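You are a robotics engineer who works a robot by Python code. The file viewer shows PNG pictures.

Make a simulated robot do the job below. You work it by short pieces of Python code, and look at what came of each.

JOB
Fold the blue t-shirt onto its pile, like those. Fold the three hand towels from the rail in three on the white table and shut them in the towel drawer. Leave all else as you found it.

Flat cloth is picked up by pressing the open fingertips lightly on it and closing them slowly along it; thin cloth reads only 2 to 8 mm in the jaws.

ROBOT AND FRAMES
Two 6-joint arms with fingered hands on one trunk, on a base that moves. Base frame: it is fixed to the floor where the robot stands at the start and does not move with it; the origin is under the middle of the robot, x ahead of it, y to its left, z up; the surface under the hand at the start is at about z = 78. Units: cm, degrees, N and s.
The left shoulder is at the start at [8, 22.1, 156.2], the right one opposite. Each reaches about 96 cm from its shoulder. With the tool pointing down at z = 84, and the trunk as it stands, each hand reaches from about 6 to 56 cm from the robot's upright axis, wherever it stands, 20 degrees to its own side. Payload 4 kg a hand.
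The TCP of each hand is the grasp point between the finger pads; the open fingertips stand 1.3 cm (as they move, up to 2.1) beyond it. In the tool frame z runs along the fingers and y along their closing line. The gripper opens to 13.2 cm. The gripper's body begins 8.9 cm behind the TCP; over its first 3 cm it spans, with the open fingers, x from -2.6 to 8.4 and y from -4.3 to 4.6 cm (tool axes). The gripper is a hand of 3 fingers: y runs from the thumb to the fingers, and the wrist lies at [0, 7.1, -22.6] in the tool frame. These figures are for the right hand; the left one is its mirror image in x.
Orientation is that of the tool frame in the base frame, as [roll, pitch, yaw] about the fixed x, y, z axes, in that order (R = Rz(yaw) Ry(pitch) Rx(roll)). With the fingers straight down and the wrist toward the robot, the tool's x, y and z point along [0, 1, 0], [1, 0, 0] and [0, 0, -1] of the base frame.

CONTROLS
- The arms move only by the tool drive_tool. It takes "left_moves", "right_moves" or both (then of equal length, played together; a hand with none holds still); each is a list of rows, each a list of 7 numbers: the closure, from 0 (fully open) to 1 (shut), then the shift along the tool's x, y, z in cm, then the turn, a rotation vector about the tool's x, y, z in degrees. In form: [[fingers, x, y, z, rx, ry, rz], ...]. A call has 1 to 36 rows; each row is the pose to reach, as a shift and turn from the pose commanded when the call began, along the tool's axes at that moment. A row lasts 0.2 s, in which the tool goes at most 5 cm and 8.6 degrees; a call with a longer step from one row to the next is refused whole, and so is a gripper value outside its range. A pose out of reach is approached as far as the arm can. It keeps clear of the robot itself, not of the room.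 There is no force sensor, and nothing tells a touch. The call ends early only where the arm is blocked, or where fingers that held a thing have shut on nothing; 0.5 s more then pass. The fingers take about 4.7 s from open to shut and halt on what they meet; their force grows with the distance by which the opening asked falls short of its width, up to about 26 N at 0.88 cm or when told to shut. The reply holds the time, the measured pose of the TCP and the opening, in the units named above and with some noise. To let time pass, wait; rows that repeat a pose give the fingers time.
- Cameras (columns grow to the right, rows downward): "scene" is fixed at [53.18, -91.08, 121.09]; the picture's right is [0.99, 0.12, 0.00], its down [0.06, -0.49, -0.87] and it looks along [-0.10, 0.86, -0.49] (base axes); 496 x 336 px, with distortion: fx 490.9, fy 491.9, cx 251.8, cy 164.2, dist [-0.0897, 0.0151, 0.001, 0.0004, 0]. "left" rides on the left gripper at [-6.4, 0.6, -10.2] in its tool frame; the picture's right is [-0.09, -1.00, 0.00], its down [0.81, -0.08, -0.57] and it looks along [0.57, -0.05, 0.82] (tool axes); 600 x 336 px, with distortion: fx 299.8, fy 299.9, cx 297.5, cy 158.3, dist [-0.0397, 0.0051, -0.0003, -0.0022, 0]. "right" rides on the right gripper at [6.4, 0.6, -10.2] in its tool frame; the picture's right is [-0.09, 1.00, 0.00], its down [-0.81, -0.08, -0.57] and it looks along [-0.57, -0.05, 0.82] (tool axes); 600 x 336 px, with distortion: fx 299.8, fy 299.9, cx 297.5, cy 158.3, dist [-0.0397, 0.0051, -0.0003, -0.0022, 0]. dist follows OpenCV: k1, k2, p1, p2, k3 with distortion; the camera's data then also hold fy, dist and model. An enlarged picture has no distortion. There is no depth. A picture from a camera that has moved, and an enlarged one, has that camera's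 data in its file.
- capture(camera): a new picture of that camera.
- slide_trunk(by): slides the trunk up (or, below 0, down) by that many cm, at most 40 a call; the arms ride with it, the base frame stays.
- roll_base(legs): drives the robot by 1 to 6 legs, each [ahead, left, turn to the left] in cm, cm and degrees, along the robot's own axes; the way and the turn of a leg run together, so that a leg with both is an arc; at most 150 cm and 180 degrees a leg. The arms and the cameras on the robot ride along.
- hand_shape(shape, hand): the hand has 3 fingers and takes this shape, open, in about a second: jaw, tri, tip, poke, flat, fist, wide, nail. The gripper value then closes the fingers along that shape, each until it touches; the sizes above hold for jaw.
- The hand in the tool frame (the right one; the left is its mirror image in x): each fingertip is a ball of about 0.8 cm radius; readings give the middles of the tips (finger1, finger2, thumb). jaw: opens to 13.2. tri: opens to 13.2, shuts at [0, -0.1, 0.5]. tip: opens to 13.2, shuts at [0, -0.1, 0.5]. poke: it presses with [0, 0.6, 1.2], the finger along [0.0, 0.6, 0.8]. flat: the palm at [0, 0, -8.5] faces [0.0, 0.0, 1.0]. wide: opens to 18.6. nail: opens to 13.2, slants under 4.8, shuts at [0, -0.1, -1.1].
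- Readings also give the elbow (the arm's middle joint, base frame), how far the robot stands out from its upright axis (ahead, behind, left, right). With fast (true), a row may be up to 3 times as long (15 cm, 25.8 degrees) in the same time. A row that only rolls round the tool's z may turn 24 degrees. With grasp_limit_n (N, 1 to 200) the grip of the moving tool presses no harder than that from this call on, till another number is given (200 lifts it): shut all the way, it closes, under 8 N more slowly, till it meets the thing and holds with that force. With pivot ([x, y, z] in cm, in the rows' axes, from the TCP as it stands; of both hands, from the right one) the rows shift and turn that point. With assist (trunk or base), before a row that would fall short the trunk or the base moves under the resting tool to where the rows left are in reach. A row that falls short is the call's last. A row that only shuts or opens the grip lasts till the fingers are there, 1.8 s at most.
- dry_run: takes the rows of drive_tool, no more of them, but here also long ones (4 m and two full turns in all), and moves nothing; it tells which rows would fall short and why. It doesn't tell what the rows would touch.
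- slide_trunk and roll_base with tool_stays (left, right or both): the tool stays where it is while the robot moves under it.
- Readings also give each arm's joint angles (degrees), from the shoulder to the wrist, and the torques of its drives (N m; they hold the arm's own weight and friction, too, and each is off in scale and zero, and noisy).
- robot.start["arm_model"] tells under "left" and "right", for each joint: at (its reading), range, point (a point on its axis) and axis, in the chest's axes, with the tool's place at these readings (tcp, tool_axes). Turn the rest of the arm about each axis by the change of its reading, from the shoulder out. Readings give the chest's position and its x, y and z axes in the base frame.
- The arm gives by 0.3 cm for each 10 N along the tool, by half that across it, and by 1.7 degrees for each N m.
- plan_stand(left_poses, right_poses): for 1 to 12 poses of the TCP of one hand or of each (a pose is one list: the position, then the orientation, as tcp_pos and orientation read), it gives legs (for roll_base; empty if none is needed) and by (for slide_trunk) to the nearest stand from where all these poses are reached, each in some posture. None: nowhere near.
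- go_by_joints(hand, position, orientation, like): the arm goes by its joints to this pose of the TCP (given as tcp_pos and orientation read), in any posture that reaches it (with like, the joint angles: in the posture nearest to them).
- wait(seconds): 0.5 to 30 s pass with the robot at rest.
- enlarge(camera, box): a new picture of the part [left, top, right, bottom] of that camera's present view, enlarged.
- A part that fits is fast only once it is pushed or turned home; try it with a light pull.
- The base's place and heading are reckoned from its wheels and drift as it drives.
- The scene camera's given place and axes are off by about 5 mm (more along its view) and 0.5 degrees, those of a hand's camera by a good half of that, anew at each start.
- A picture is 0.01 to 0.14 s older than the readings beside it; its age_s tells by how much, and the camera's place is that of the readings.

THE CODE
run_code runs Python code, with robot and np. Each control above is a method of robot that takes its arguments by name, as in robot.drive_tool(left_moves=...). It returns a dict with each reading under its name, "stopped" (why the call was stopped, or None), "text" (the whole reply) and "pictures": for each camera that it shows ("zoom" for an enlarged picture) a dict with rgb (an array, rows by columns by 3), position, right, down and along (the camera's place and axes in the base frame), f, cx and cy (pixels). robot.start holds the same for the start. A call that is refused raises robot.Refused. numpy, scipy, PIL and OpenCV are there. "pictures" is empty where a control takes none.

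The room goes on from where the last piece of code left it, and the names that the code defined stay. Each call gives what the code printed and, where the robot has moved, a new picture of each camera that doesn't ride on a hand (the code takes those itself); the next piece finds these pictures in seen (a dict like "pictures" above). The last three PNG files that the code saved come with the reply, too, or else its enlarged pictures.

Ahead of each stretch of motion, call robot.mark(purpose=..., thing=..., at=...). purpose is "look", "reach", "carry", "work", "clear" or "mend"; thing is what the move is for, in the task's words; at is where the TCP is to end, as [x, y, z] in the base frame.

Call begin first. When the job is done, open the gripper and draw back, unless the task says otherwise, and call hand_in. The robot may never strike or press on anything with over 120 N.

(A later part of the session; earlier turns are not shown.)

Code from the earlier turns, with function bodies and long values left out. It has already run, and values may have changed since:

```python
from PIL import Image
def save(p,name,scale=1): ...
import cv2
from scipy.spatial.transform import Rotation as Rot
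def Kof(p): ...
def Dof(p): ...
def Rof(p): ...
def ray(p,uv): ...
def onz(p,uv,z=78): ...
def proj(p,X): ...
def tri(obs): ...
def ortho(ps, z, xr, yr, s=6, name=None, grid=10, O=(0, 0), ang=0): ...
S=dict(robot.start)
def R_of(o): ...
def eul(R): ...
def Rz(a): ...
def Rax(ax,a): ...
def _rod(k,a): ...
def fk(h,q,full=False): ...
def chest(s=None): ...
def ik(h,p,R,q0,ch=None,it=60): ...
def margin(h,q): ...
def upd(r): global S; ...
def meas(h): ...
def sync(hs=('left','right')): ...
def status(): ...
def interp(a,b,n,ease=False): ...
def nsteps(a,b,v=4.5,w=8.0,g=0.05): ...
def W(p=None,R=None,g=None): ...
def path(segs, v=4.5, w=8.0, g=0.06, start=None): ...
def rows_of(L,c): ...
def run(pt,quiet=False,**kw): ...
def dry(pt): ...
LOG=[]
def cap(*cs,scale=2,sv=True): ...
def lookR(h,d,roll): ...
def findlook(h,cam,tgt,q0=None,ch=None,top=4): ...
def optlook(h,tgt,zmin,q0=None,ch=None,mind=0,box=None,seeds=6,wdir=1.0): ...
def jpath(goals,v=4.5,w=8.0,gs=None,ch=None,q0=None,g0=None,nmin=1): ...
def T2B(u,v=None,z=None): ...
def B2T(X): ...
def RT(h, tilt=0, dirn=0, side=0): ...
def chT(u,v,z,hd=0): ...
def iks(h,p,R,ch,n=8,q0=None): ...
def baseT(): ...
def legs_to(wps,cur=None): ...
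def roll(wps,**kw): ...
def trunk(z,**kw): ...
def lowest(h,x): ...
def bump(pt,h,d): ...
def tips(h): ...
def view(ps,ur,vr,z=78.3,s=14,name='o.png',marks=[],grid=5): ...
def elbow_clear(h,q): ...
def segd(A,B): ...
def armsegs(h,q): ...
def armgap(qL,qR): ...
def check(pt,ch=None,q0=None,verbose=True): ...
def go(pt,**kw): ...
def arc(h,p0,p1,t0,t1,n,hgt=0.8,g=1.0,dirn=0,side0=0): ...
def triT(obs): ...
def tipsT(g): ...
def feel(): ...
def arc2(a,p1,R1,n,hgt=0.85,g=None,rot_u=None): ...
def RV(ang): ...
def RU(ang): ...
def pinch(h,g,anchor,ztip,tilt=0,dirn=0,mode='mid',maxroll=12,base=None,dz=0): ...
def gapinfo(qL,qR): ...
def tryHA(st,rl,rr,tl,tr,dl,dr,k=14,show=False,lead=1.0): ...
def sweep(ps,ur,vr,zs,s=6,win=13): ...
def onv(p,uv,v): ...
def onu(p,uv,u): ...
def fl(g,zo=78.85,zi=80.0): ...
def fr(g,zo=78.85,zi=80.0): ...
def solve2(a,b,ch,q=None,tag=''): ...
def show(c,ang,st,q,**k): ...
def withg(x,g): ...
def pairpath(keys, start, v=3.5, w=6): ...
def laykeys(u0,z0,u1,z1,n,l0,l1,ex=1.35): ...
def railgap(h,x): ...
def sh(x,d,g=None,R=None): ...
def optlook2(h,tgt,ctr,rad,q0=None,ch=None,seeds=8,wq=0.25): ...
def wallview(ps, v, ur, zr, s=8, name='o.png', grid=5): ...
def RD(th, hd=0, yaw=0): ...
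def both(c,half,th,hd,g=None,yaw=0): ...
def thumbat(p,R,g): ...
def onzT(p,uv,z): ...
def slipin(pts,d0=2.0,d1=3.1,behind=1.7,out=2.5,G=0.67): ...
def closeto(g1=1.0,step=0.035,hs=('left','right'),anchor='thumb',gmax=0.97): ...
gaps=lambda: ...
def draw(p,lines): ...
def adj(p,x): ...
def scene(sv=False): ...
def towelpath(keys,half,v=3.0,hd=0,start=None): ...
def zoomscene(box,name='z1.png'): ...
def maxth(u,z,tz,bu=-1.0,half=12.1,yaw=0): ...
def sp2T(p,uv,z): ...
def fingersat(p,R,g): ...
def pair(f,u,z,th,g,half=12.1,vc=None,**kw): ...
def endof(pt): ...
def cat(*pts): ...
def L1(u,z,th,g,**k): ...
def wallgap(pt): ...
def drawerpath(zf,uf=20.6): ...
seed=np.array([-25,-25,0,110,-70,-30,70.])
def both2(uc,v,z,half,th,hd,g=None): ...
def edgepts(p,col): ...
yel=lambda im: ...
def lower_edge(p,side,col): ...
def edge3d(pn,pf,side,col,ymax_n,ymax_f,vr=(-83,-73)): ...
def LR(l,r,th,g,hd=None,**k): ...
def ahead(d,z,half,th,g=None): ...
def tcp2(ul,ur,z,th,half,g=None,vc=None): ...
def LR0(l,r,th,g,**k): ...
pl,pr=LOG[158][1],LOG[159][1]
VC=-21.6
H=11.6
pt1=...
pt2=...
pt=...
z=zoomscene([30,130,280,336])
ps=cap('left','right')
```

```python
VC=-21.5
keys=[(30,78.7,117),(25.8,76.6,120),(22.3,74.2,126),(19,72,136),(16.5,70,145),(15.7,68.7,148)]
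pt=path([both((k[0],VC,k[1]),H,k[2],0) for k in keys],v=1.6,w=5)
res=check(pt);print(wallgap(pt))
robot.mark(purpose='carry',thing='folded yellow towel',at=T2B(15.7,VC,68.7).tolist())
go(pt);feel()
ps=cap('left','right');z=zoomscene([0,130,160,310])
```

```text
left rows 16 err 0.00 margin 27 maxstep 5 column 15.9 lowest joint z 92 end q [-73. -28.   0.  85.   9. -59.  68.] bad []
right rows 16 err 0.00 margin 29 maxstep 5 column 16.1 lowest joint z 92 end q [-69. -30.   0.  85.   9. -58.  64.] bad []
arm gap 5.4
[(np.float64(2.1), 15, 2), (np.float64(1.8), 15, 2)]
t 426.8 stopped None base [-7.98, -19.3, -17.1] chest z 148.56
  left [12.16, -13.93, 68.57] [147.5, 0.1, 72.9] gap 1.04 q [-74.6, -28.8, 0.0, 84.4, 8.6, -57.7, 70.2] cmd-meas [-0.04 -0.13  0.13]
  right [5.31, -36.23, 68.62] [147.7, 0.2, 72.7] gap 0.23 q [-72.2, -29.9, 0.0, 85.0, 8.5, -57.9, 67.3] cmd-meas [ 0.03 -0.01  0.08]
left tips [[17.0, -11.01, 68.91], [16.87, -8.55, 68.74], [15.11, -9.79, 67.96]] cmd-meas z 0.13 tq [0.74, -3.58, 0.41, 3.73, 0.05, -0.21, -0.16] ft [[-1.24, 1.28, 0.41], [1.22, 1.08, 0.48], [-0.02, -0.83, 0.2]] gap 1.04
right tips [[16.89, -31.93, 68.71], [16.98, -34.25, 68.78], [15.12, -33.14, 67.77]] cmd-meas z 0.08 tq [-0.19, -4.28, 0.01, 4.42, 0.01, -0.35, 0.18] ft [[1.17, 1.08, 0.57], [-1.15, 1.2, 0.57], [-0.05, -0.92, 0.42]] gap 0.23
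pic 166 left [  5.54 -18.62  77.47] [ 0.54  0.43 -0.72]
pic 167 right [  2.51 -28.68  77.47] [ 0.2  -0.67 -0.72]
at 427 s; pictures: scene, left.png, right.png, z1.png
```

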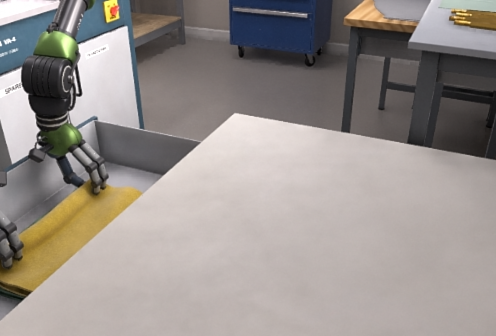

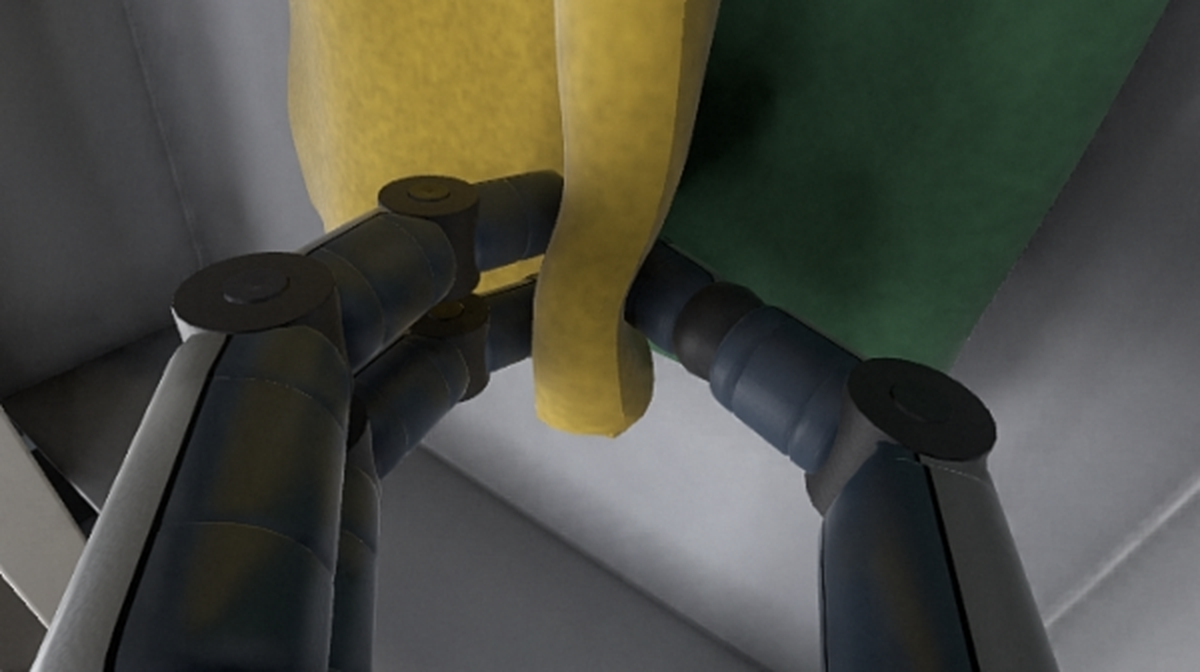

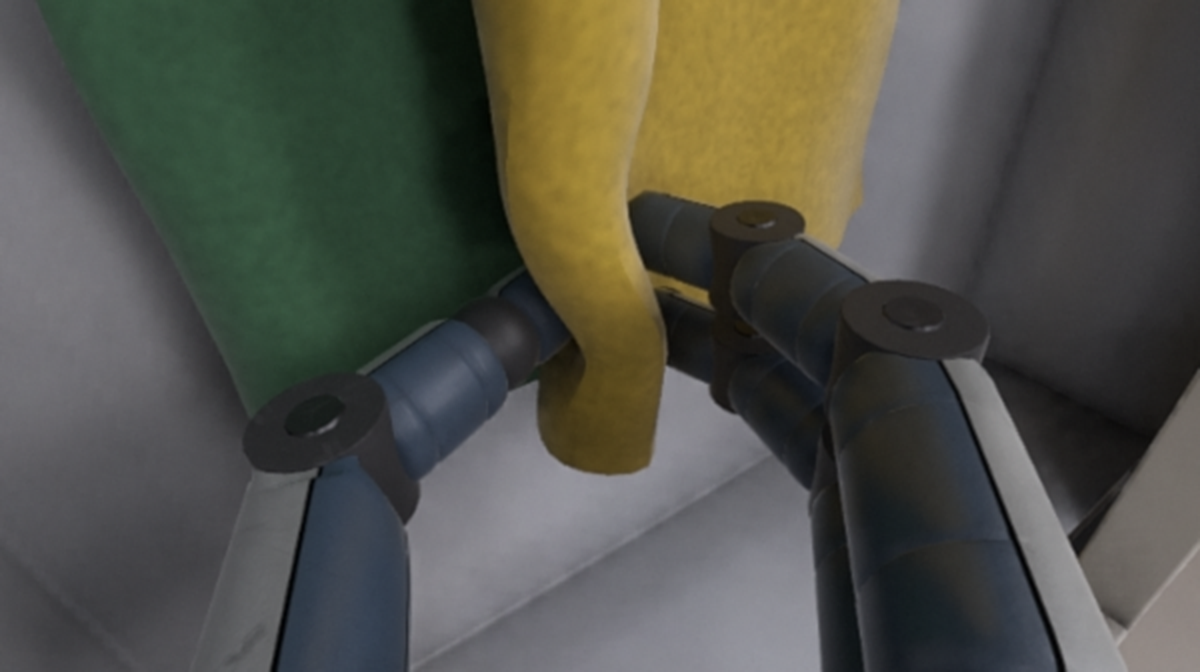

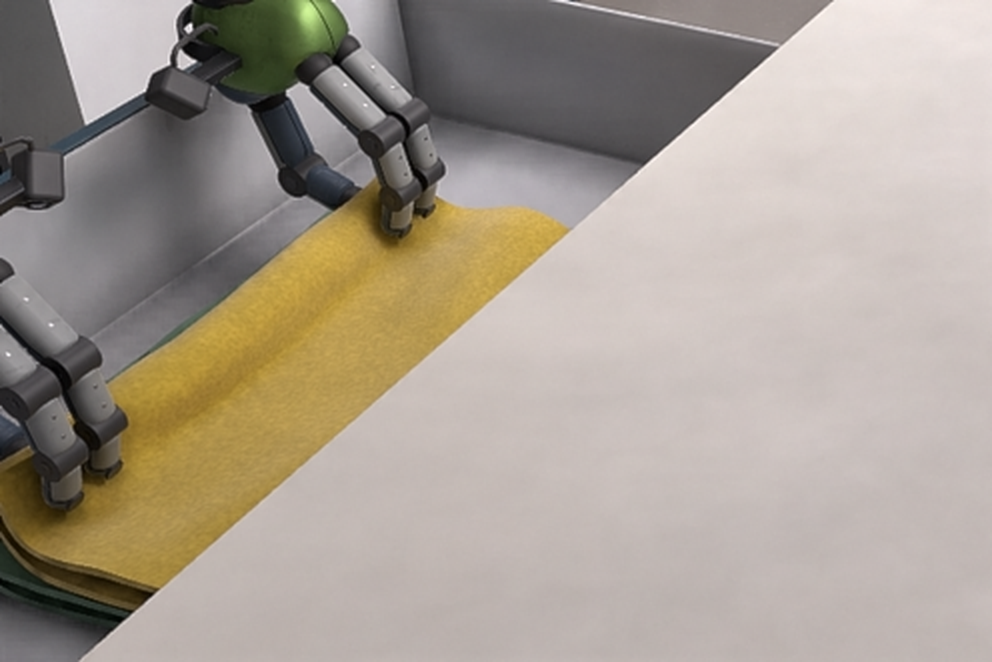

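```python
for nm,p,uv in [('L far',ps[0],(289,95)),('L far',ps[0],(325,220)),('L far2',ps[0],(290,10)),('R far',ps[1],(863,200)),('R far2',ps[1],(898,10))]:
    print(nm,[sp2T(p,uv,z_).tolist() for z_ in (66.5,67.5,68.5)])
print('green near',sp2T(ps[0],(960,355),65.6),sp2T(ps[1],(245,405),65.6))
z1=robot.enlarge(camera='left',box=[110,0,290,140])['pictures']['zoom'];save(z1,'z1.png',2)
z2=robot.enlarge(camera='right',box=[310,0,490,140])['pictures']['zoom'];save(z2,'z2.png',2)
z=zoomscene([0,265,50,315],'a.png')
```

```text
L far [[[28.1, -10.6, 66.5]], [[26.5, -11.1, 67.5]], [[25.0, -11.6, 68.5]]]
L far [[[27.4, -6.6, 66.5]], [[25.9, -7.5, 67.5]], [[24.4, -8.4, 68.5]]]
L far2 [[[27.4, -13.0, 66.5]], [[25.8, -13.3, 67.5]], [[24.3, -13.6, 68.5]]]
R far [[[27.1, -35.6, 66.5]], [[25.7, -34.8, 67.5]], [[24.2, -34.0, 68.5]]]
R far2 [[[27.3, -30.0, 66.5]], [[25.8, -29.7, 67.5]], [[24.3, -29.4, 68.5]]]
green near [[ 9.  -9.6 65.6]] [[  8.8 -34.6  65.6]]
at 427 s; pictures: z1.png, z2.png, a.png
```

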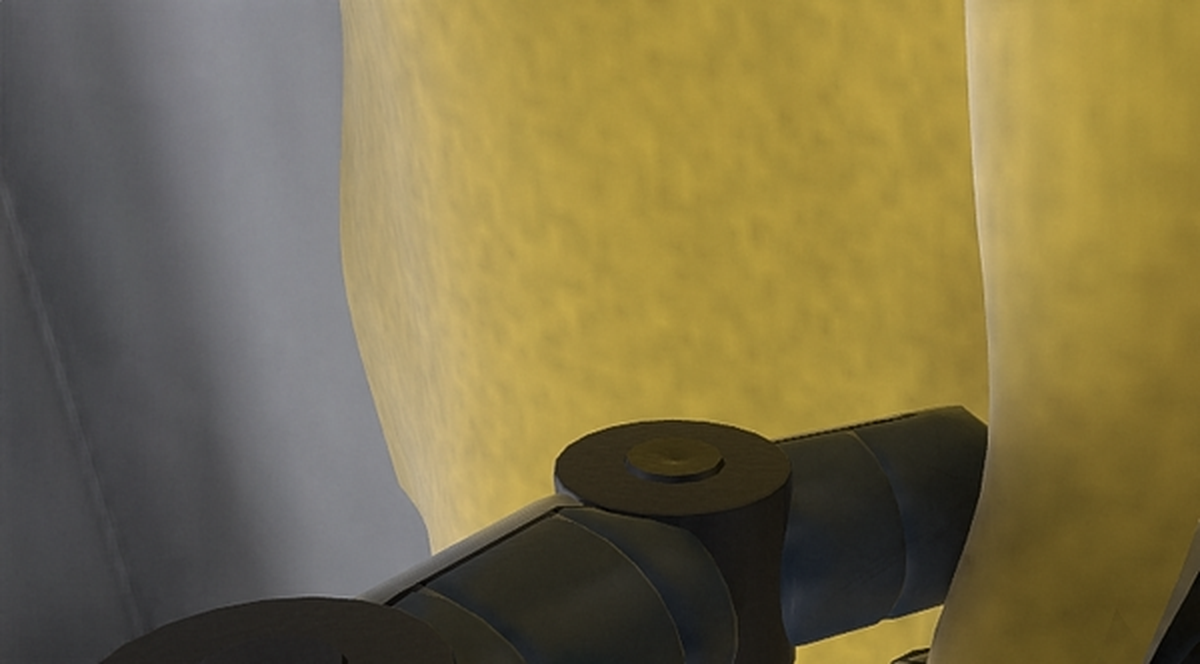

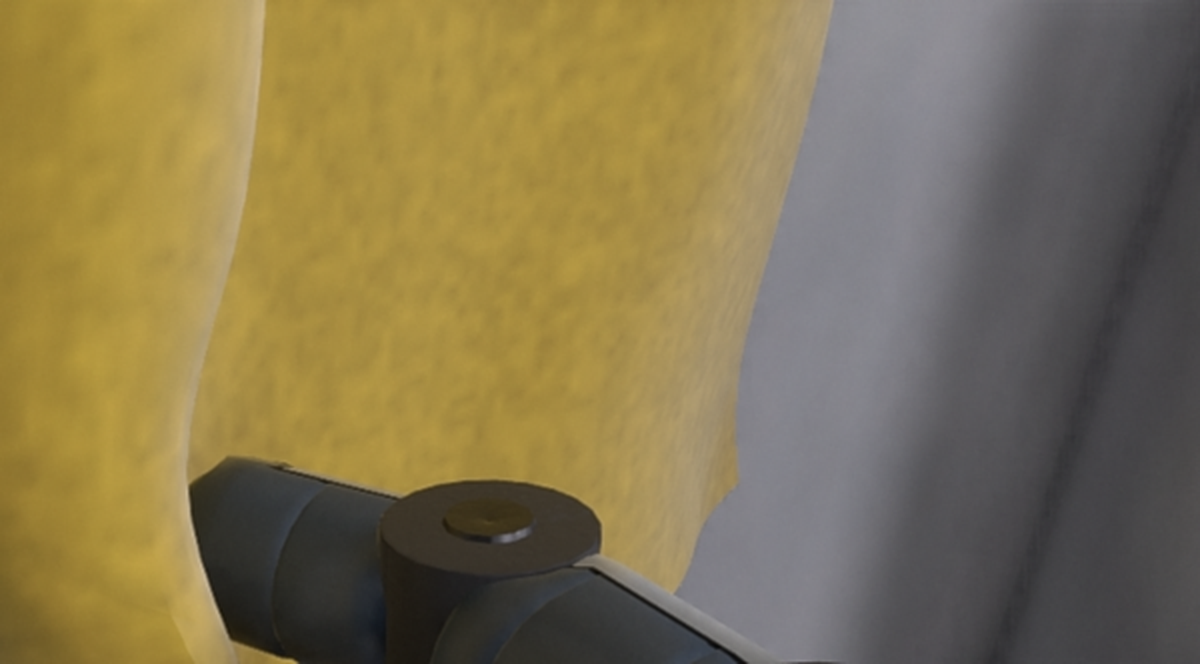

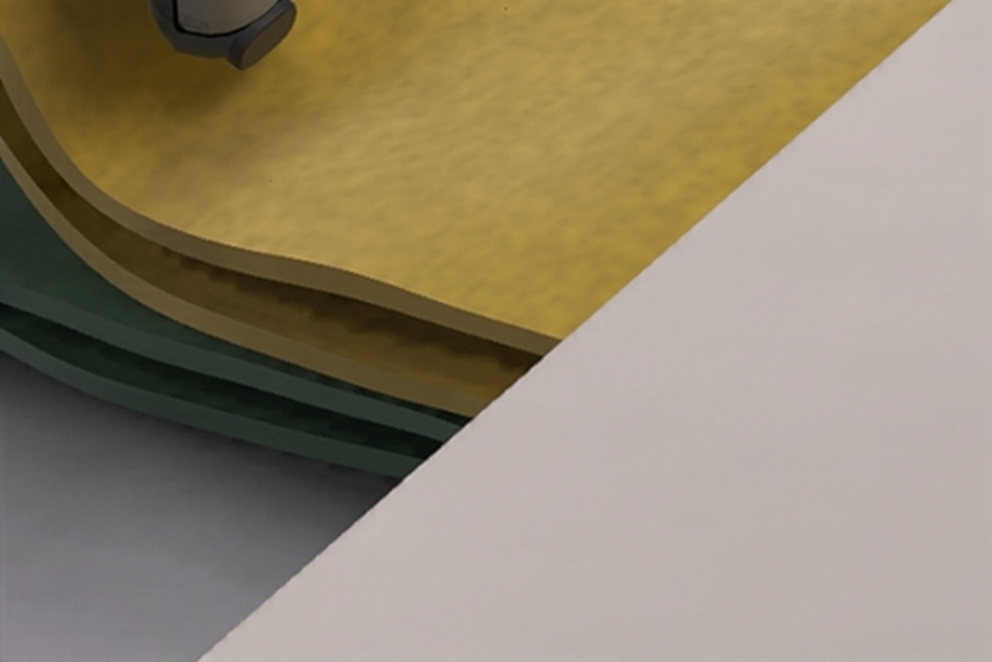

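```python
robot.mark(purpose='clear',thing='folded yellow towel',at=T2B(17,VC,82).tolist())
pt=path([pair(thumbat,14.9,67.75,150,0.8,half=H),pair(thumbat,13.2,67.7,158,0.67,half=H+4.8,v=1.3),pair(thumbat,13.2,72.5,156,0.67,half=H+5.0,v=2.5)],g=0.05)
print(wallgap(pt));check(pt)
go(pt);feel()
ps=cap('left','right');z=zoomscene([0,130,160,310])
```

```text
[(np.float64(2.4), 0, 2), (np.float64(2.1), 0, 2)]
left rows 10 err 0.01 margin 29 maxstep 7 column 16.8 lowest joint z 92 end q [-42. -37.   0. 100.  11. -76.  39.] bad []
right rows 10 err 0.01 margin 28 maxstep 8 column 15.6 lowest joint z 92 end q [-34. -38.   0. 100.   9. -76.  30.] bad []
arm gap 5.4
t 429.4 stopped None base [-7.98, -19.3, -17.1] chest z 148.56
  left [13.67, -9.15, 73.92] [155.7, 0.1, 72.8] gap 4.16 q [-42.4, -37.7, 0.0, 100.2, 11.1, -74.4, 38.5] cmd-meas [ 0.04 -0.16  0.16]
  right [3.95, -41.04, 73.97] [155.8, 0.1, 72.9] gap 4.31 q [-36.8, -38.1, 0.0, 100.4, 9.5, -75.4, 33.0] cmd-meas [ 0.05 -0.02  0.11]
left tips [[18.72, -6.01, 74.72], [18.73, -3.57, 74.67], [13.27, -4.76, 72.23]] cmd-meas z 0.16 tq [-0.1, -4.84, 0.91, 5.93, 0.01, 0.06, -0.14] ft [[-1.25, 3.04, 0.5], [1.19, 3.02, 0.54], [-0.01, -2.95, 0.52]] gap 4.16
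right tips [[18.62, -36.93, 74.71], [18.56, -39.32, 74.72], [13.09, -38.11, 72.28]] cmd-meas z 0.11 tq [-1.12, -6.19, 0.35, 6.28, 0.05, -0.03, 0.15] ft [[1.17, 2.9, 0.49], [-1.22, 2.85, 0.46], [-0.02, -3.14, 0.44]] gap 4.31
pic 168 left [  8.3  -14.22  83.43] [ 0.44  0.46 -0.77]
pic 169 right [  2.37 -33.86  83.42] [ 0.1  -0.63 -0.77]
at 429 s; pictures: scene, left.png, right.png, z1.png
```

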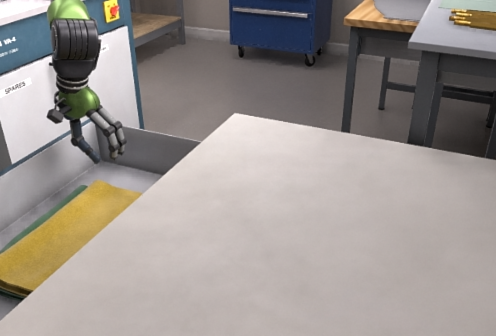

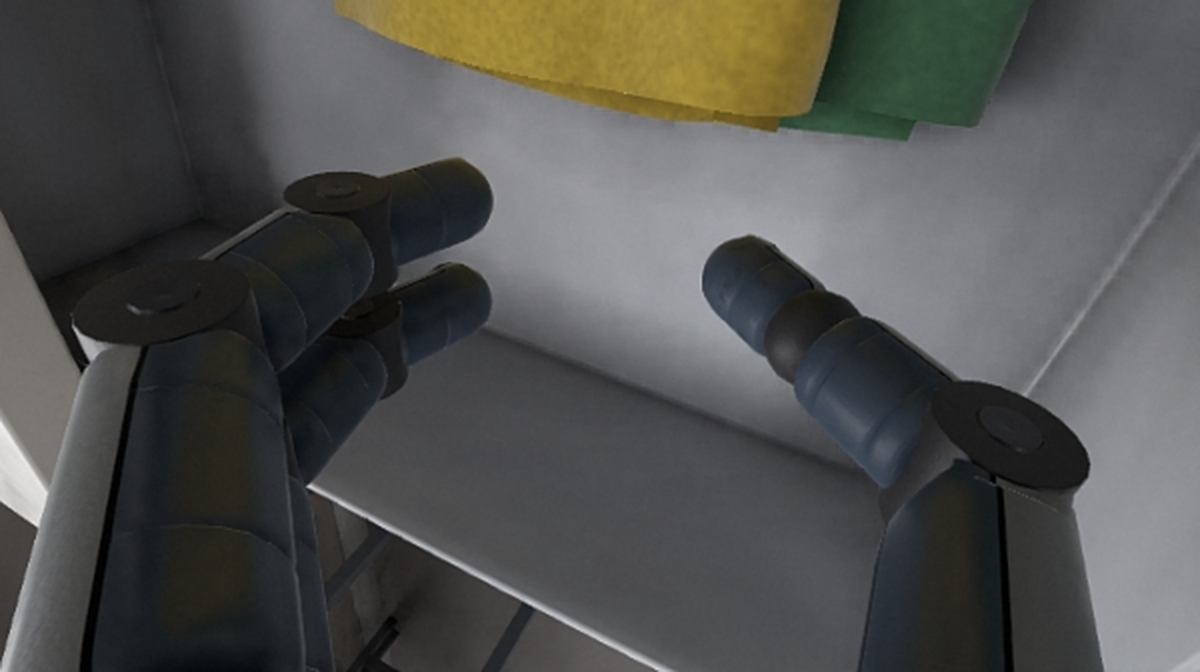

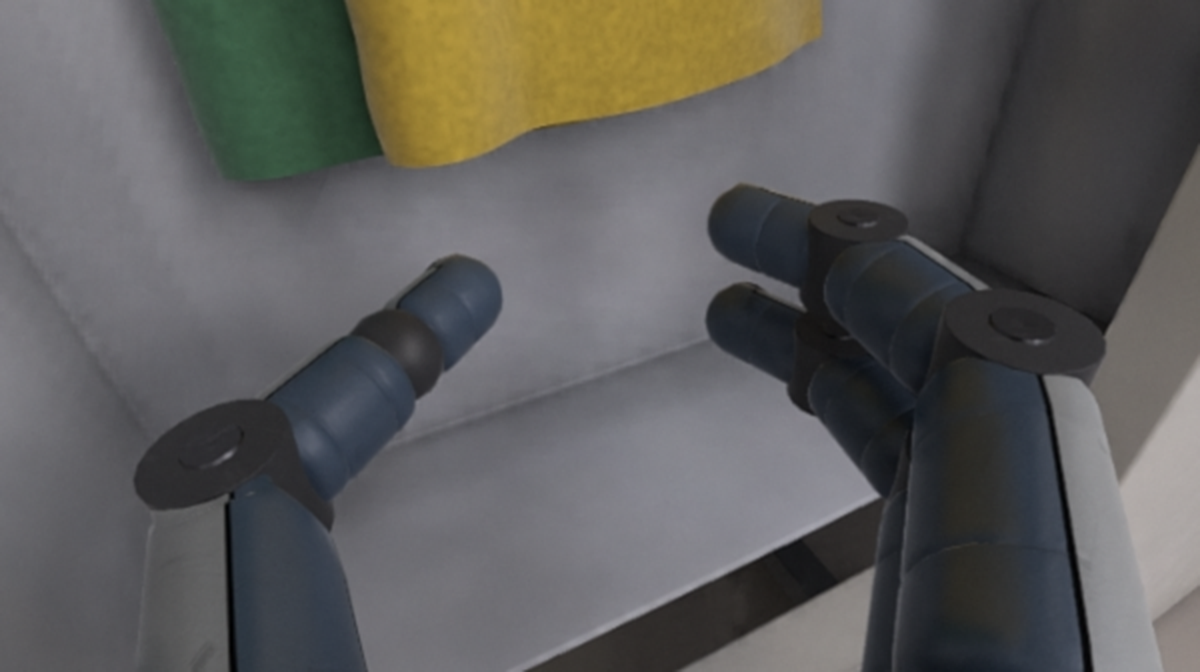

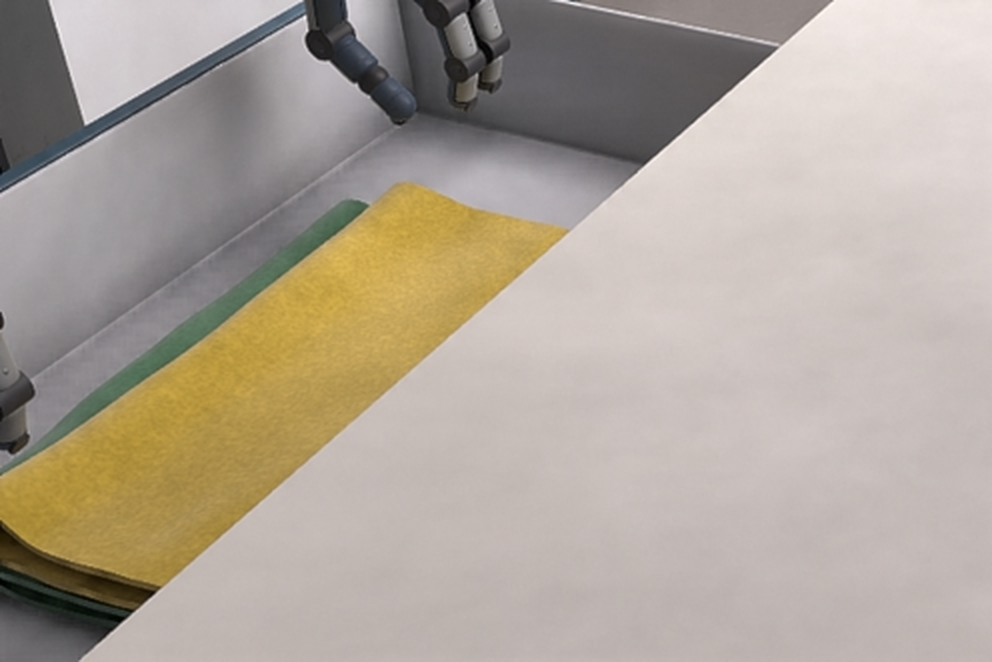

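```python
print([ (k,v) for k,v in robot.start.items() if 'trunk' in k.lower()])
print([ (k,v) for k,v in S.items() if 'trunk' in k.lower()])
for tz in (97,102):
    ch=chT(-43.5,-14,tz,-80);q={'left':seed,'right':seed}
    for k in [(-61,67,56),(-72,70,54),(-79,75,50),(-73,77,44),(-66,tz-12,58)]:
        s=both2(-32.5,k[0],k[1],11.6,k[2],-83,0.6)
        q=solve2(s['left'],s['right'],ch,q,str(k))
        if k[0]==-61:
            for h in q: print('   ',h,B2T(fk(h,q[h],True)[2]@ch[1].T+ch[0]).round(0).tolist())
pt=path([both((19,VC,84),15,140,0),both((34,VC,99),13,100,0,0.62),ahead(48,118.5,12,56,0.62)],v=4.5)
res=check(pt)
```

```text
[('trunk travel left (down, up)', [-81.4, 2.6])]
[('trunk travel left (down, up)', [-73.8, 10.2])]
(-61, 67, 56) [-18. -27.   0. 121. -58. -18.  58.] 0.0 col 14 [-44. -26.   0. 120. -78. -48.  79.] 0.0 col 17 (np.float64(5.6), 'cam', 'cam')
    left [[-21.0, -18.0, 107.0], [-21.0, -18.0, 97.0], [-19.0, -5.0, 62.0], [-20.0, -16.0, 59.0], [-24.0, -39.0, 60.0], [-23.0, -45.0, 60.0]]
    right [[-64.0, -26.0, 107.0], [-64.0, -26.0, 97.0], [-75.0, -18.0, 62.0], [-66.0, -25.0, 59.0], [-47.0, -39.0, 60.0], [-46.0, -45.0, 60.0]]
(-72, 70, 54) [-15. -10.   0. 111. -39. -20.  38.] 0.0 col 16 [-26. -13.   0. 114. -64. -32.  62.] 0.0 col 15 (np.float64(5.6), 'cam', 'cam')
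(-79, 75, 50) [-14.   2.   0. 104. -35. -20.  33.] 0.0 col 17 [-19.  -2.   0. 109. -54. -28.  50.] 0.0 col 17 (np.float64(5.6), 'cam', 'cam')
(-73, 77, 44) [-15.  -5.   0. 112. -47. -16.  45.] 0.0 col 17 [-23.  -9.   0. 116. -70. -28.  65.] 0.0 col 16 (np.float64(5.6), 'cam', 'cam')
(-66, 85, 58) [-17. -10.   0. 141. -18. -51.  13.] 0.0 col 16 [-35. -12.   0. 142. -44. -60.  32.] 0.0 col 16 (np.float64(5.6), 'cam', 'cam')
(-61, 67, 56) [-18. -26.   0. 112. -83. -15.  85.] 0.0 col 14 [-44. -25.   0. 111. -85. -47.  90.] 0.0 col 17 (np.float64(5.6), 'cam', 'cam')
    left [[-21.0, -18.0, 112.0], [-21.0, -18.0, 102.0], [-19.0, -5.0, 67.0], [-20.0, -16.0, 62.0], [-24.0, -39.0, 60.0], [-23.0, -45.0, 60.0]]
    right [[-64.0, -26.0, 112.0], [-64.0, -26.0, 102.0], [-74.0, -19.0, 66.0], [-66.0, -25.0, 62.0], [-47.0, -39.0, 60.0], [-46.0, -45.0, 60.0]]
(-72, 70, 54) [-15. -10.   0. 103. -60. -14.  60.] 0.0 col 16 [-26. -13.   0. 106. -77. -30.  78.] 0.0 col 15 (np.float64(5.6), 'cam', 'cam')
(-79, 75, 50) [-14.   2.   0.  97. -53. -14.  53.] 0.0 col 17 [-19.  -3.   0. 102. -69. -24.  67.] 0.0 col 17 (np.float64(5.6), 'cam', 'cam')
(-73, 77, 44) [-15.  -6.   0. 104. -78. -12.  76.] 0.0 col 17 [-23. -10.   0. 108. -86. -26.  83.] 0.0 col 16 (np.float64(5.6), 'cam', 'cam')
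(-66, 90, 58) [-17. -10.   0. 141. -18. -51.  13.] 0.0 col 16 [-35. -12.   0. 142. -44. -60.  32.] 0.0 col 16 (np.float64(5.6), 'cam', 'cam')
left rows 14 err 0.01 margin 22 maxstep 9 column 15.8 lowest joint z 101 end q [-30. -28.   0. 121. -73. -32.  74.] bad []
right rows 14 err 0.01 margin 20 maxstep 10 column 15.4 lowest joint z 101 end q [-30. -28.   0. 121. -73. -31.  74.] bad []
arm gap 6.2
at 429 s; pictures: none, as the robot has not moved
```

```python
ST=(-40,-13.5,-84);HD=-86
ch=chT(ST[0],ST[1],98,ST[2])
s=both2(-32.5,-62,67.5,11.8,56,HD,0.62)
qq=solve2(s['left'],s['right'],ch,{'left':seed,'right':seed})
for h in qq: print('   ',h,B2T(fk(h,qq[h],True)[2]@ch[1].T+ch[0]).round(0).tolist())
cp,cR=chest()
goal={h:[cR@(ch[1].T@(s[h][0]-ch[0]))+cp,Rot.from_matrix(cR@ch[1].T@s[h][1]).as_matrix(),0.62] for h in s}
pt=path([both((19,VC,84),15,140,0),both((34,VC,99),13,100,0,0.62),goal],v=4.5)
res=check(pt)
robot.mark(purpose='reach',thing='grey hand towel',at=T2B(-32.5,-62,67.5).tolist())
r=go(pt) if res['gap']>2 else None
if r and not r['stopped']:
    print(S['stands out'])
    r=roll([(-17,-19,-8),(-40,-13.5,-84)])
    print(S['stands out'],B2T(np.array(S['left_elbow'])),B2T(np.array(S['right_elbow'])))
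    ps=cap('left','right')
```

```text
[-19. -27.   0. 120. -63. -19.  63.] 0.0 col 14 [-39. -25.   0. 118. -77. -42.  78.] 0.0 col 16 (np.float64(5.9), 'cam', 'cam')
    left [[-17.0, -19.0, 108.0], [-17.0, -19.0, 98.0], [-14.0, -6.0, 63.0], [-17.0, -17.0, 60.0], [-22.0, -39.0, 61.0], [-22.0, -46.0, 60.0]]
    right [[-61.0, -24.0, 108.0], [-61.0, -24.0, 98.0], [-70.0, -15.0, 62.0], [-62.0, -23.0, 59.0], [-46.0, -39.0, 61.0], [-45.0, -46.0, 60.0]]
left rows 14 err 0.01 margin 22 maxstep 9 column 14.1 lowest joint z 101 end q [-19. -27.   0. 120. -63. -19.  63.] bad []
right rows 14 err 0.01 margin 20 maxstep 10 column 16.4 lowest joint z 101 end q [-39. -25.   0. 118. -77. -42.  78.] bad []
arm gap 5.9
t 432.9 stopped None base [-7.98, -19.3, -17.1] chest z 148.56
  left [44.23, -20.29, 117.97] [55.9, -0.1, 70.5] gap 4.87 q [-19.0, -28.0, 0.0, 120.2, -64.3, -18.8, 64.7] cmd-meas [ 0.07 -0.13  0.1 ]
  right [34.93, -41.95, 118.02] [55.8, 0.3, 70.3] gap 5.0 q [-40.5, -25.2, 0.0, 118.5, -78.0, -43.8, 78.6] cmd-meas [-0.01 -0.13  0.05]
[53.0, 29.0, 33.0, 38.0]
legs [[-15.1, 0.7, -7.9], [-21.5, -13.7, -76.0]]
t 437.7 stopped None base [-41.19, -1.3, -100.9] chest z 148.56
  left [-36.43, -52.94, 117.95] [56.0, -0.1, -13.0] gap 4.87 q [-19.1, -28.0, 0.0, 120.2, -64.2, -18.9, 64.7] cmd-meas [0. 0. 0.]
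  right [-59.0, -46.13, 117.99] [55.9, 0.4, -13.2] gap 5.0 q [-40.5, -25.2, 0.0, 118.5, -78.0, -43.8, 78.6] cmd-meas [0. 0. 0.]
baseT [-39.01 -13.29 -83.9 ]
[53.0, 29.0, 33.0, 38.0] [-13.26  -5.2  113.7 ] [-69.43 -15.06 113.  ]
pic 170 left [-40.69 -43.01 112.75] [ 0.4  -0.82  0.41]
pic 171 right [-50.8  -39.11 112.68] [-0.72 -0.56  0.42]
at 438 s; pictures: scene, left.png, right.png
```

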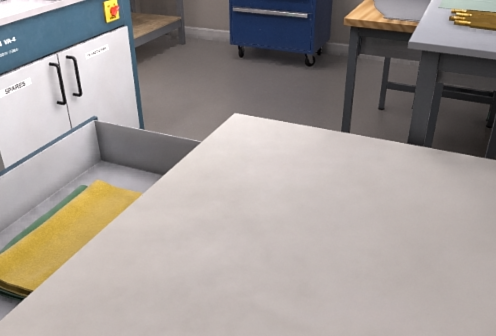

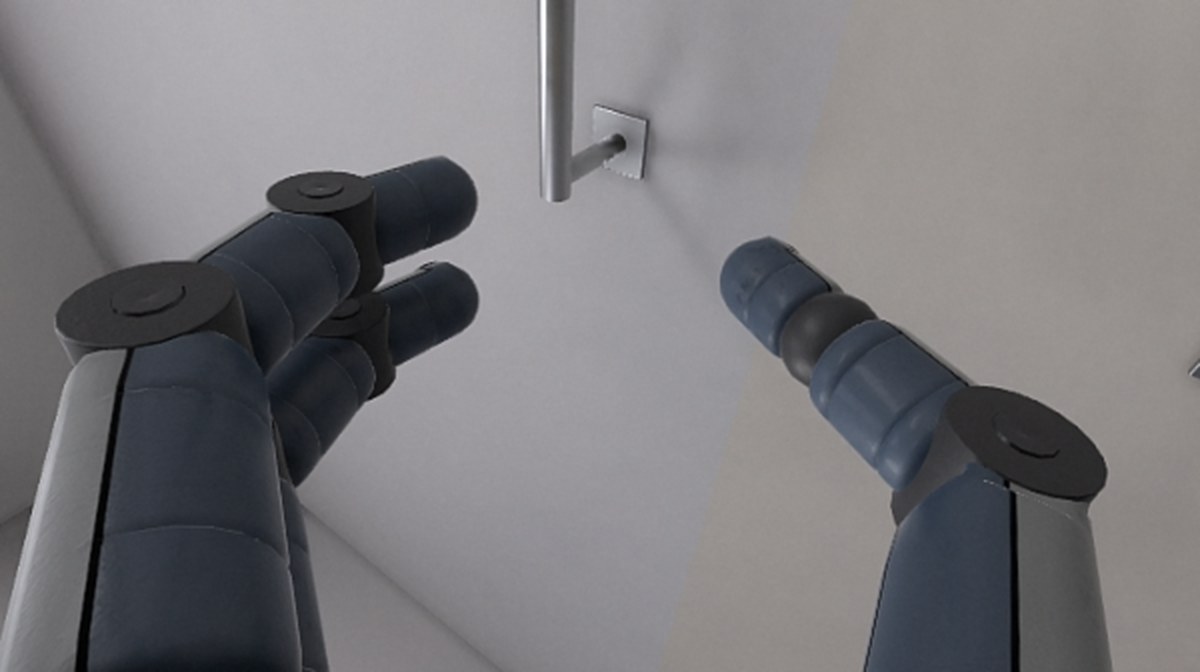

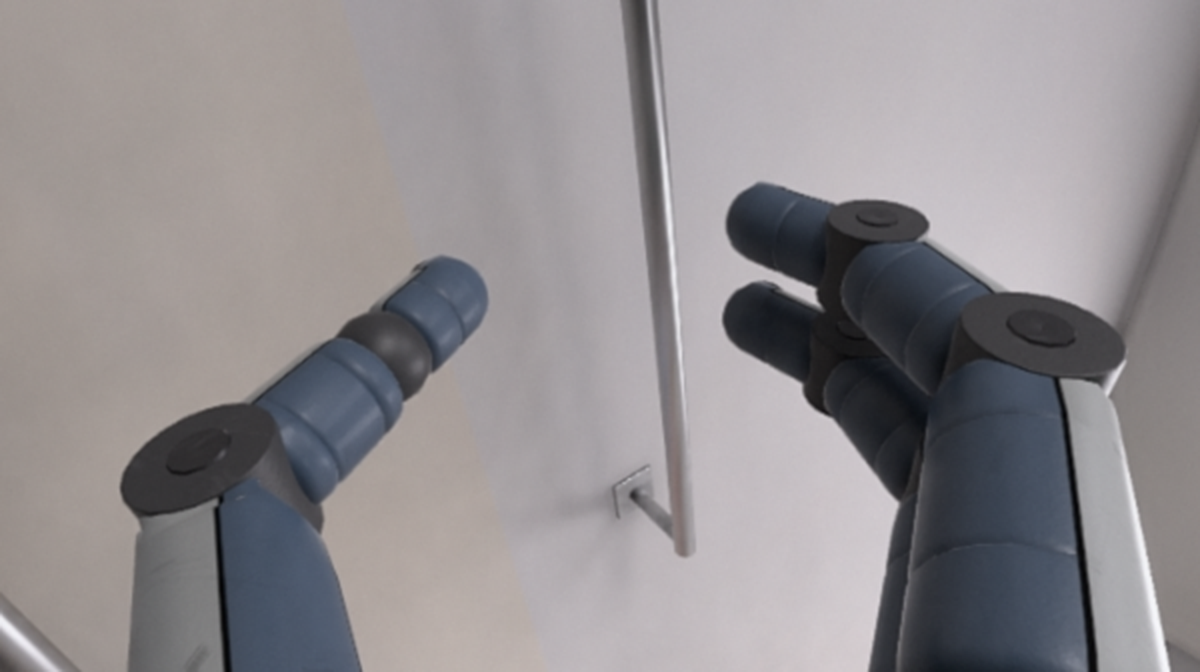

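```python
r=trunk(109)
pA=cap('left','right',sv=False)
if not r['stopped']:
    trunk(98);ps=cap('left','right',sv=False)
    Image.fromarray(np.vstack([np.hstack([pA[0]['rgb'],pA[1]['rgb']]),np.hstack([ps[0]['rgb'],ps[1]['rgb']])])).save('a.png')
```

```text
t 443.2 stopped None base [-41.2, -1.3, -100.9] chest z 109.03
  left [-36.5, -52.85, 78.46] [55.9, -0.1, -13.0] gap 4.87 q [-19.2, -28.0, 0.0, 120.2, -64.5, -19.0, 65.0] cmd-meas [0. 0. 0.]
  right [-58.98, -46.09, 78.49] [55.9, 0.3, -13.3] gap 5.0 q [-40.6, -25.1, 0.0, 118.5, -78.0, -43.8, 78.6] cmd-meas [0. 0. 0.]
pic 172 left [-40.76 -42.93  73.23] [ 0.4  -0.82  0.41]
pic 173 right [-50.78 -39.08  73.18] [-0.72 -0.56  0.42]
t 445.3 stopped None base [-41.2, -1.3, -100.9] chest z 98.0
  left [-36.48, -52.84, 67.45] [56.0, -0.1, -13.0] gap 4.87 q [-19.2, -28.0, 0.0, 120.3, -64.2, -19.0, 64.6] cmd-meas [0. 0. 0.]
  right [-59.03, -46.07, 67.51] [55.9, 0.3, -13.3] gap 5.0 q [-40.5, -25.2, 0.0, 118.6, -77.8, -43.8, 78.4] cmd-meas [0. 0. 0.]
pic 174 left [-40.75 -42.91  62.25] [ 0.4  -0.82  0.41]
pic 175 right [-50.82 -39.07  62.21] [-0.72 -0.56  0.42]
at 445 s; pictures: scene, a.png
```

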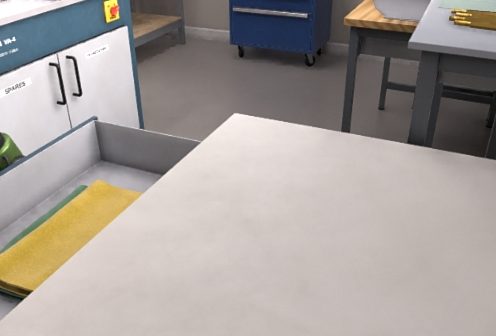

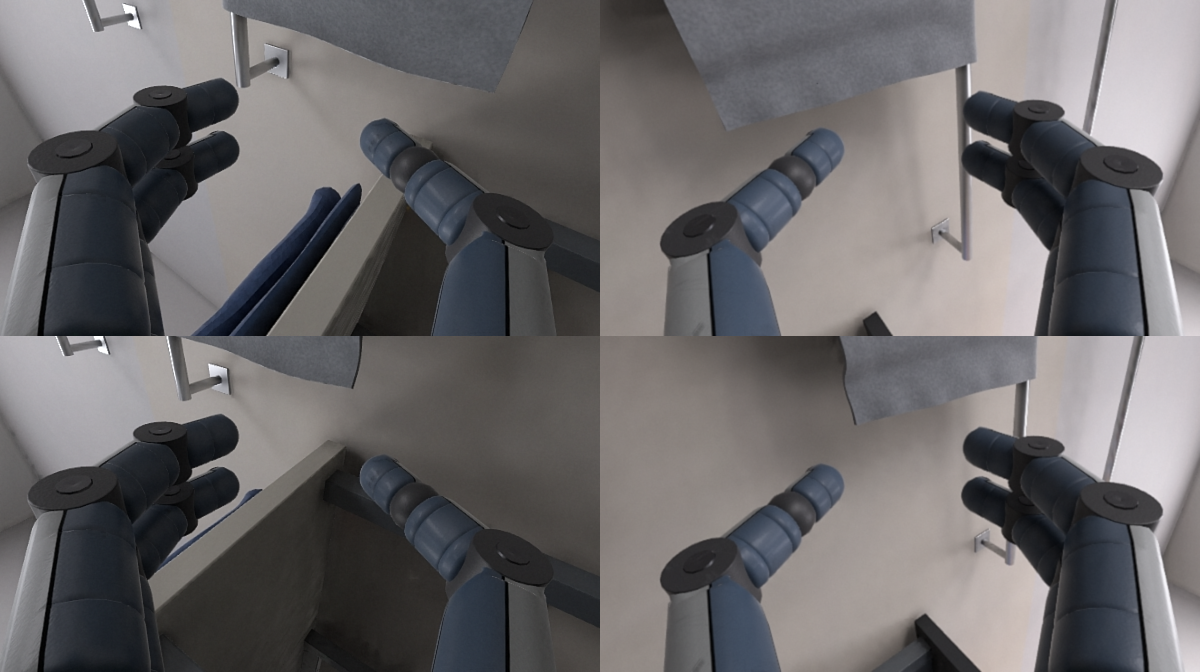

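```python
print('L',triT([(pA[0],(494,92)),(ps[0],(352,52))]))
print('R',triT([(pA[1],(128,130)),(ps[1],(256.5,89))]))
def crop(p,c,r=40,s=5):
    im=np.pad(p['rgb'],((r,r),(r,r),(0,0)));x,y=int(c[0])+r,int(c[1])+r
    o=cv2.resize(im[y-r:y+r,x-r:x+r],None,fx=s,fy=s,interpolation=cv2.INTER_CUBIC)
    cv2.circle(o,(int((r+c[0]-int(c[0])+.5)*s),int((r+c[1]-int(c[1])+.5)*s)),3,(255,0,0),1);return o
Image.fromarray(np.vstack([np.hstack([crop(pA[0],(494,92)),crop(ps[0],(352,52))]),np.hstack([crop(pA[1],(128,130)),crop(ps[1],(256.5,89))])])).save('a.png')
```

```text
L (array([-18.19, -76.36,  72.17]), array([0.02, 0.02]))
R (array([-45.5 , -76.66,  72.84]), array([0.05, 0.05]))
at 445 s; pictures: a.png
```

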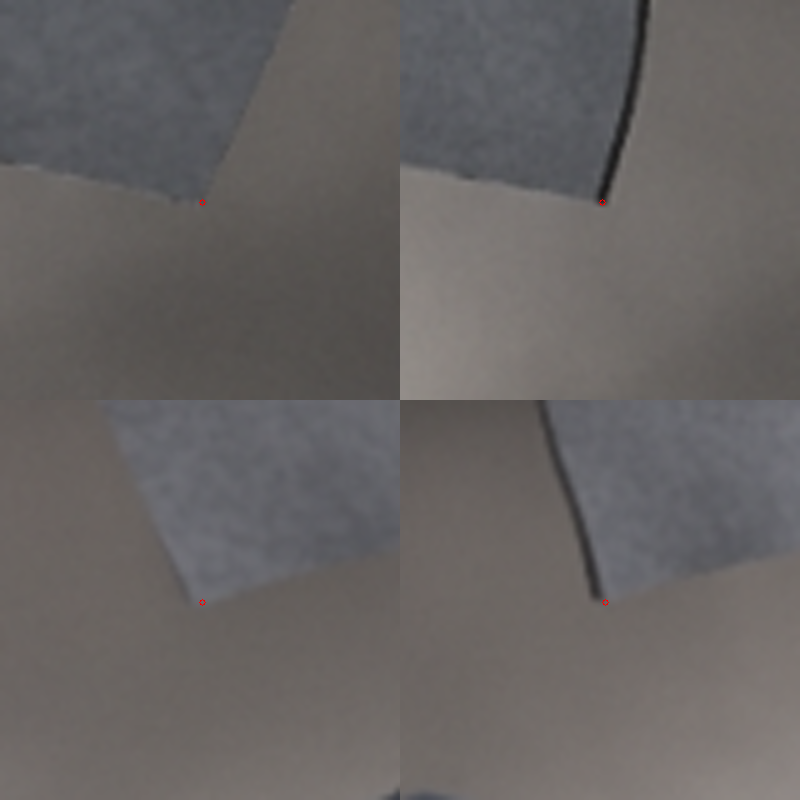

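```python
ul,ur=-20.7,-43.0
pt=path([LR((ul,-73.5,69.6),(ur,-73.8,70.2),54,0.67,v=3.5),LR((ul,-78.0,70.6),(ur,-78.3,71.2),52,0.67,v=2.0)])
res=check(pt)
if res['gap']>2:
    go(pt);ps=cap('left','right')
```

```text
left rows 7 err 0.00 margin 28 maxstep 8 column 14.0 lowest joint z 60 end q [-16.  -4.   0. 107. -43. -20.  42.] bad []
right rows 7 err 0.00 margin 29 maxstep 6 column 15.2 lowest joint z 60 end q [-21.  -5.   0. 109. -56. -28.  54.] bad []
arm gap 4.6
t 447.2 stopped None base [-41.2, -1.3, -100.9] chest z 97.99
  left [-42.05, -66.48, 72.73] [52.1, 0.2, -12.9] gap 4.34 q [-15.8, -4.2, 0.0, 107.6, -42.7, -20.7, 41.5] cmd-meas [-0.06  0.05  0.04]
  right [-63.51, -60.19, 73.31] [52.0, 0.1, -12.8] gap 4.3 q [-21.2, -5.8, 0.0, 110.0, -56.7, -28.0, 54.0] cmd-meas [-0.02 -0.01  0.06]
pic 176 left [-46.43 -56.92  66.97] [ 0.41 -0.79  0.46]
pic 177 right [-55.43 -53.5   67.45] [-0.71 -0.53  0.46]
at 447 s; pictures: scene, left.png, right.png
```

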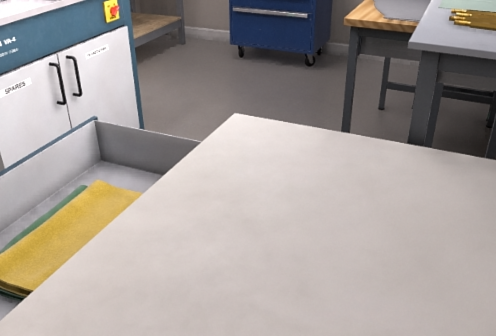

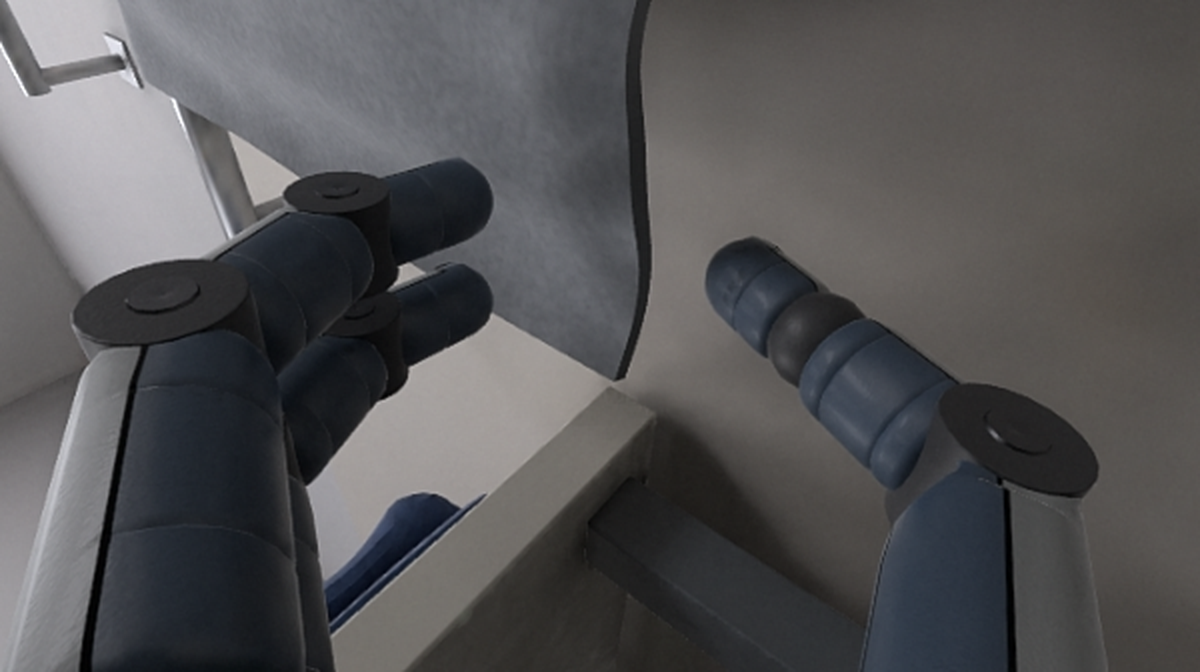

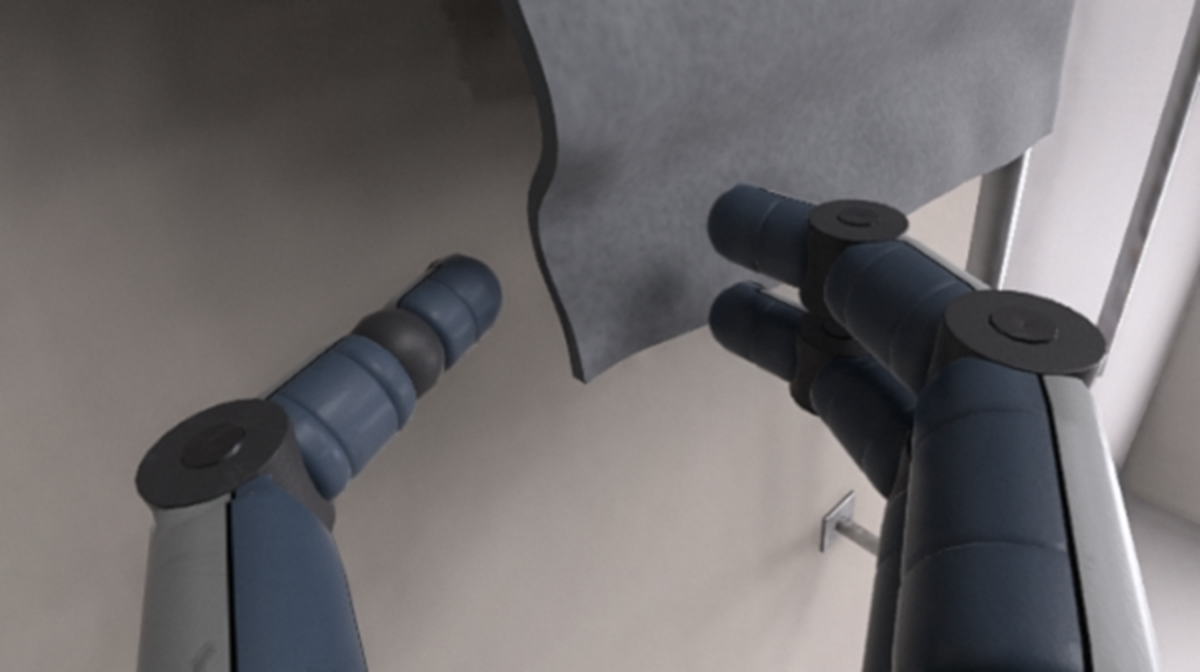

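```python
pt=path([LR((ul,-78.7,71.6),(ur,-78.5,72.2),51,0.67),LR((ul,-78.5,73.5),(ur,-78.3,74.1),49,0.67,n=3),LR((ul,-75.8,74.3),(ur,-75.8,74.9),46,0.67,n=3),LR((ul,-73.2,75.3),(ur,-73.2,75.9),44,0.67,n=3)])
res=check(pt)
if res['gap']>2:
    go(pt);ps=cap('left','right')
```

```text
left rows 10 err 0.02 margin 33 maxstep 3 column 16.2 lowest joint z 60 end q [-17.  -9.   0. 114. -59. -17.  56.] bad []
right rows 10 err 0.02 margin 30 maxstep 3 column 15.8 lowest joint z 60 end q [-24. -10.   0. 117. -71. -28.  66.] bad []
arm gap 4.6
t 449.9 stopped None base [-41.2, -1.3, -100.9] chest z 97.99
  left [-40.63, -61.65, 77.04] [44.0, 0.0, -12.9] gap 4.34 q [-16.8, -9.4, 0.0, 114.8, -59.2, -17.2, 56.5] cmd-meas [-0.02  0.08  0.11]
  right [-62.0, -55.07, 77.63] [44.2, 0.0, -12.9] gap 4.3 q [-24.8, -10.8, 0.0, 117.1, -71.3, -28.2, 66.0] cmd-meas [0.03 0.02 0.12]
pic 178 left [-45.19 -52.99  70.12] [ 0.42 -0.72  0.55]
pic 179 right [-54.08 -49.22  70.71] [-0.69 -0.46  0.55]
at 450 s; pictures: scene, left.png, right.png
```

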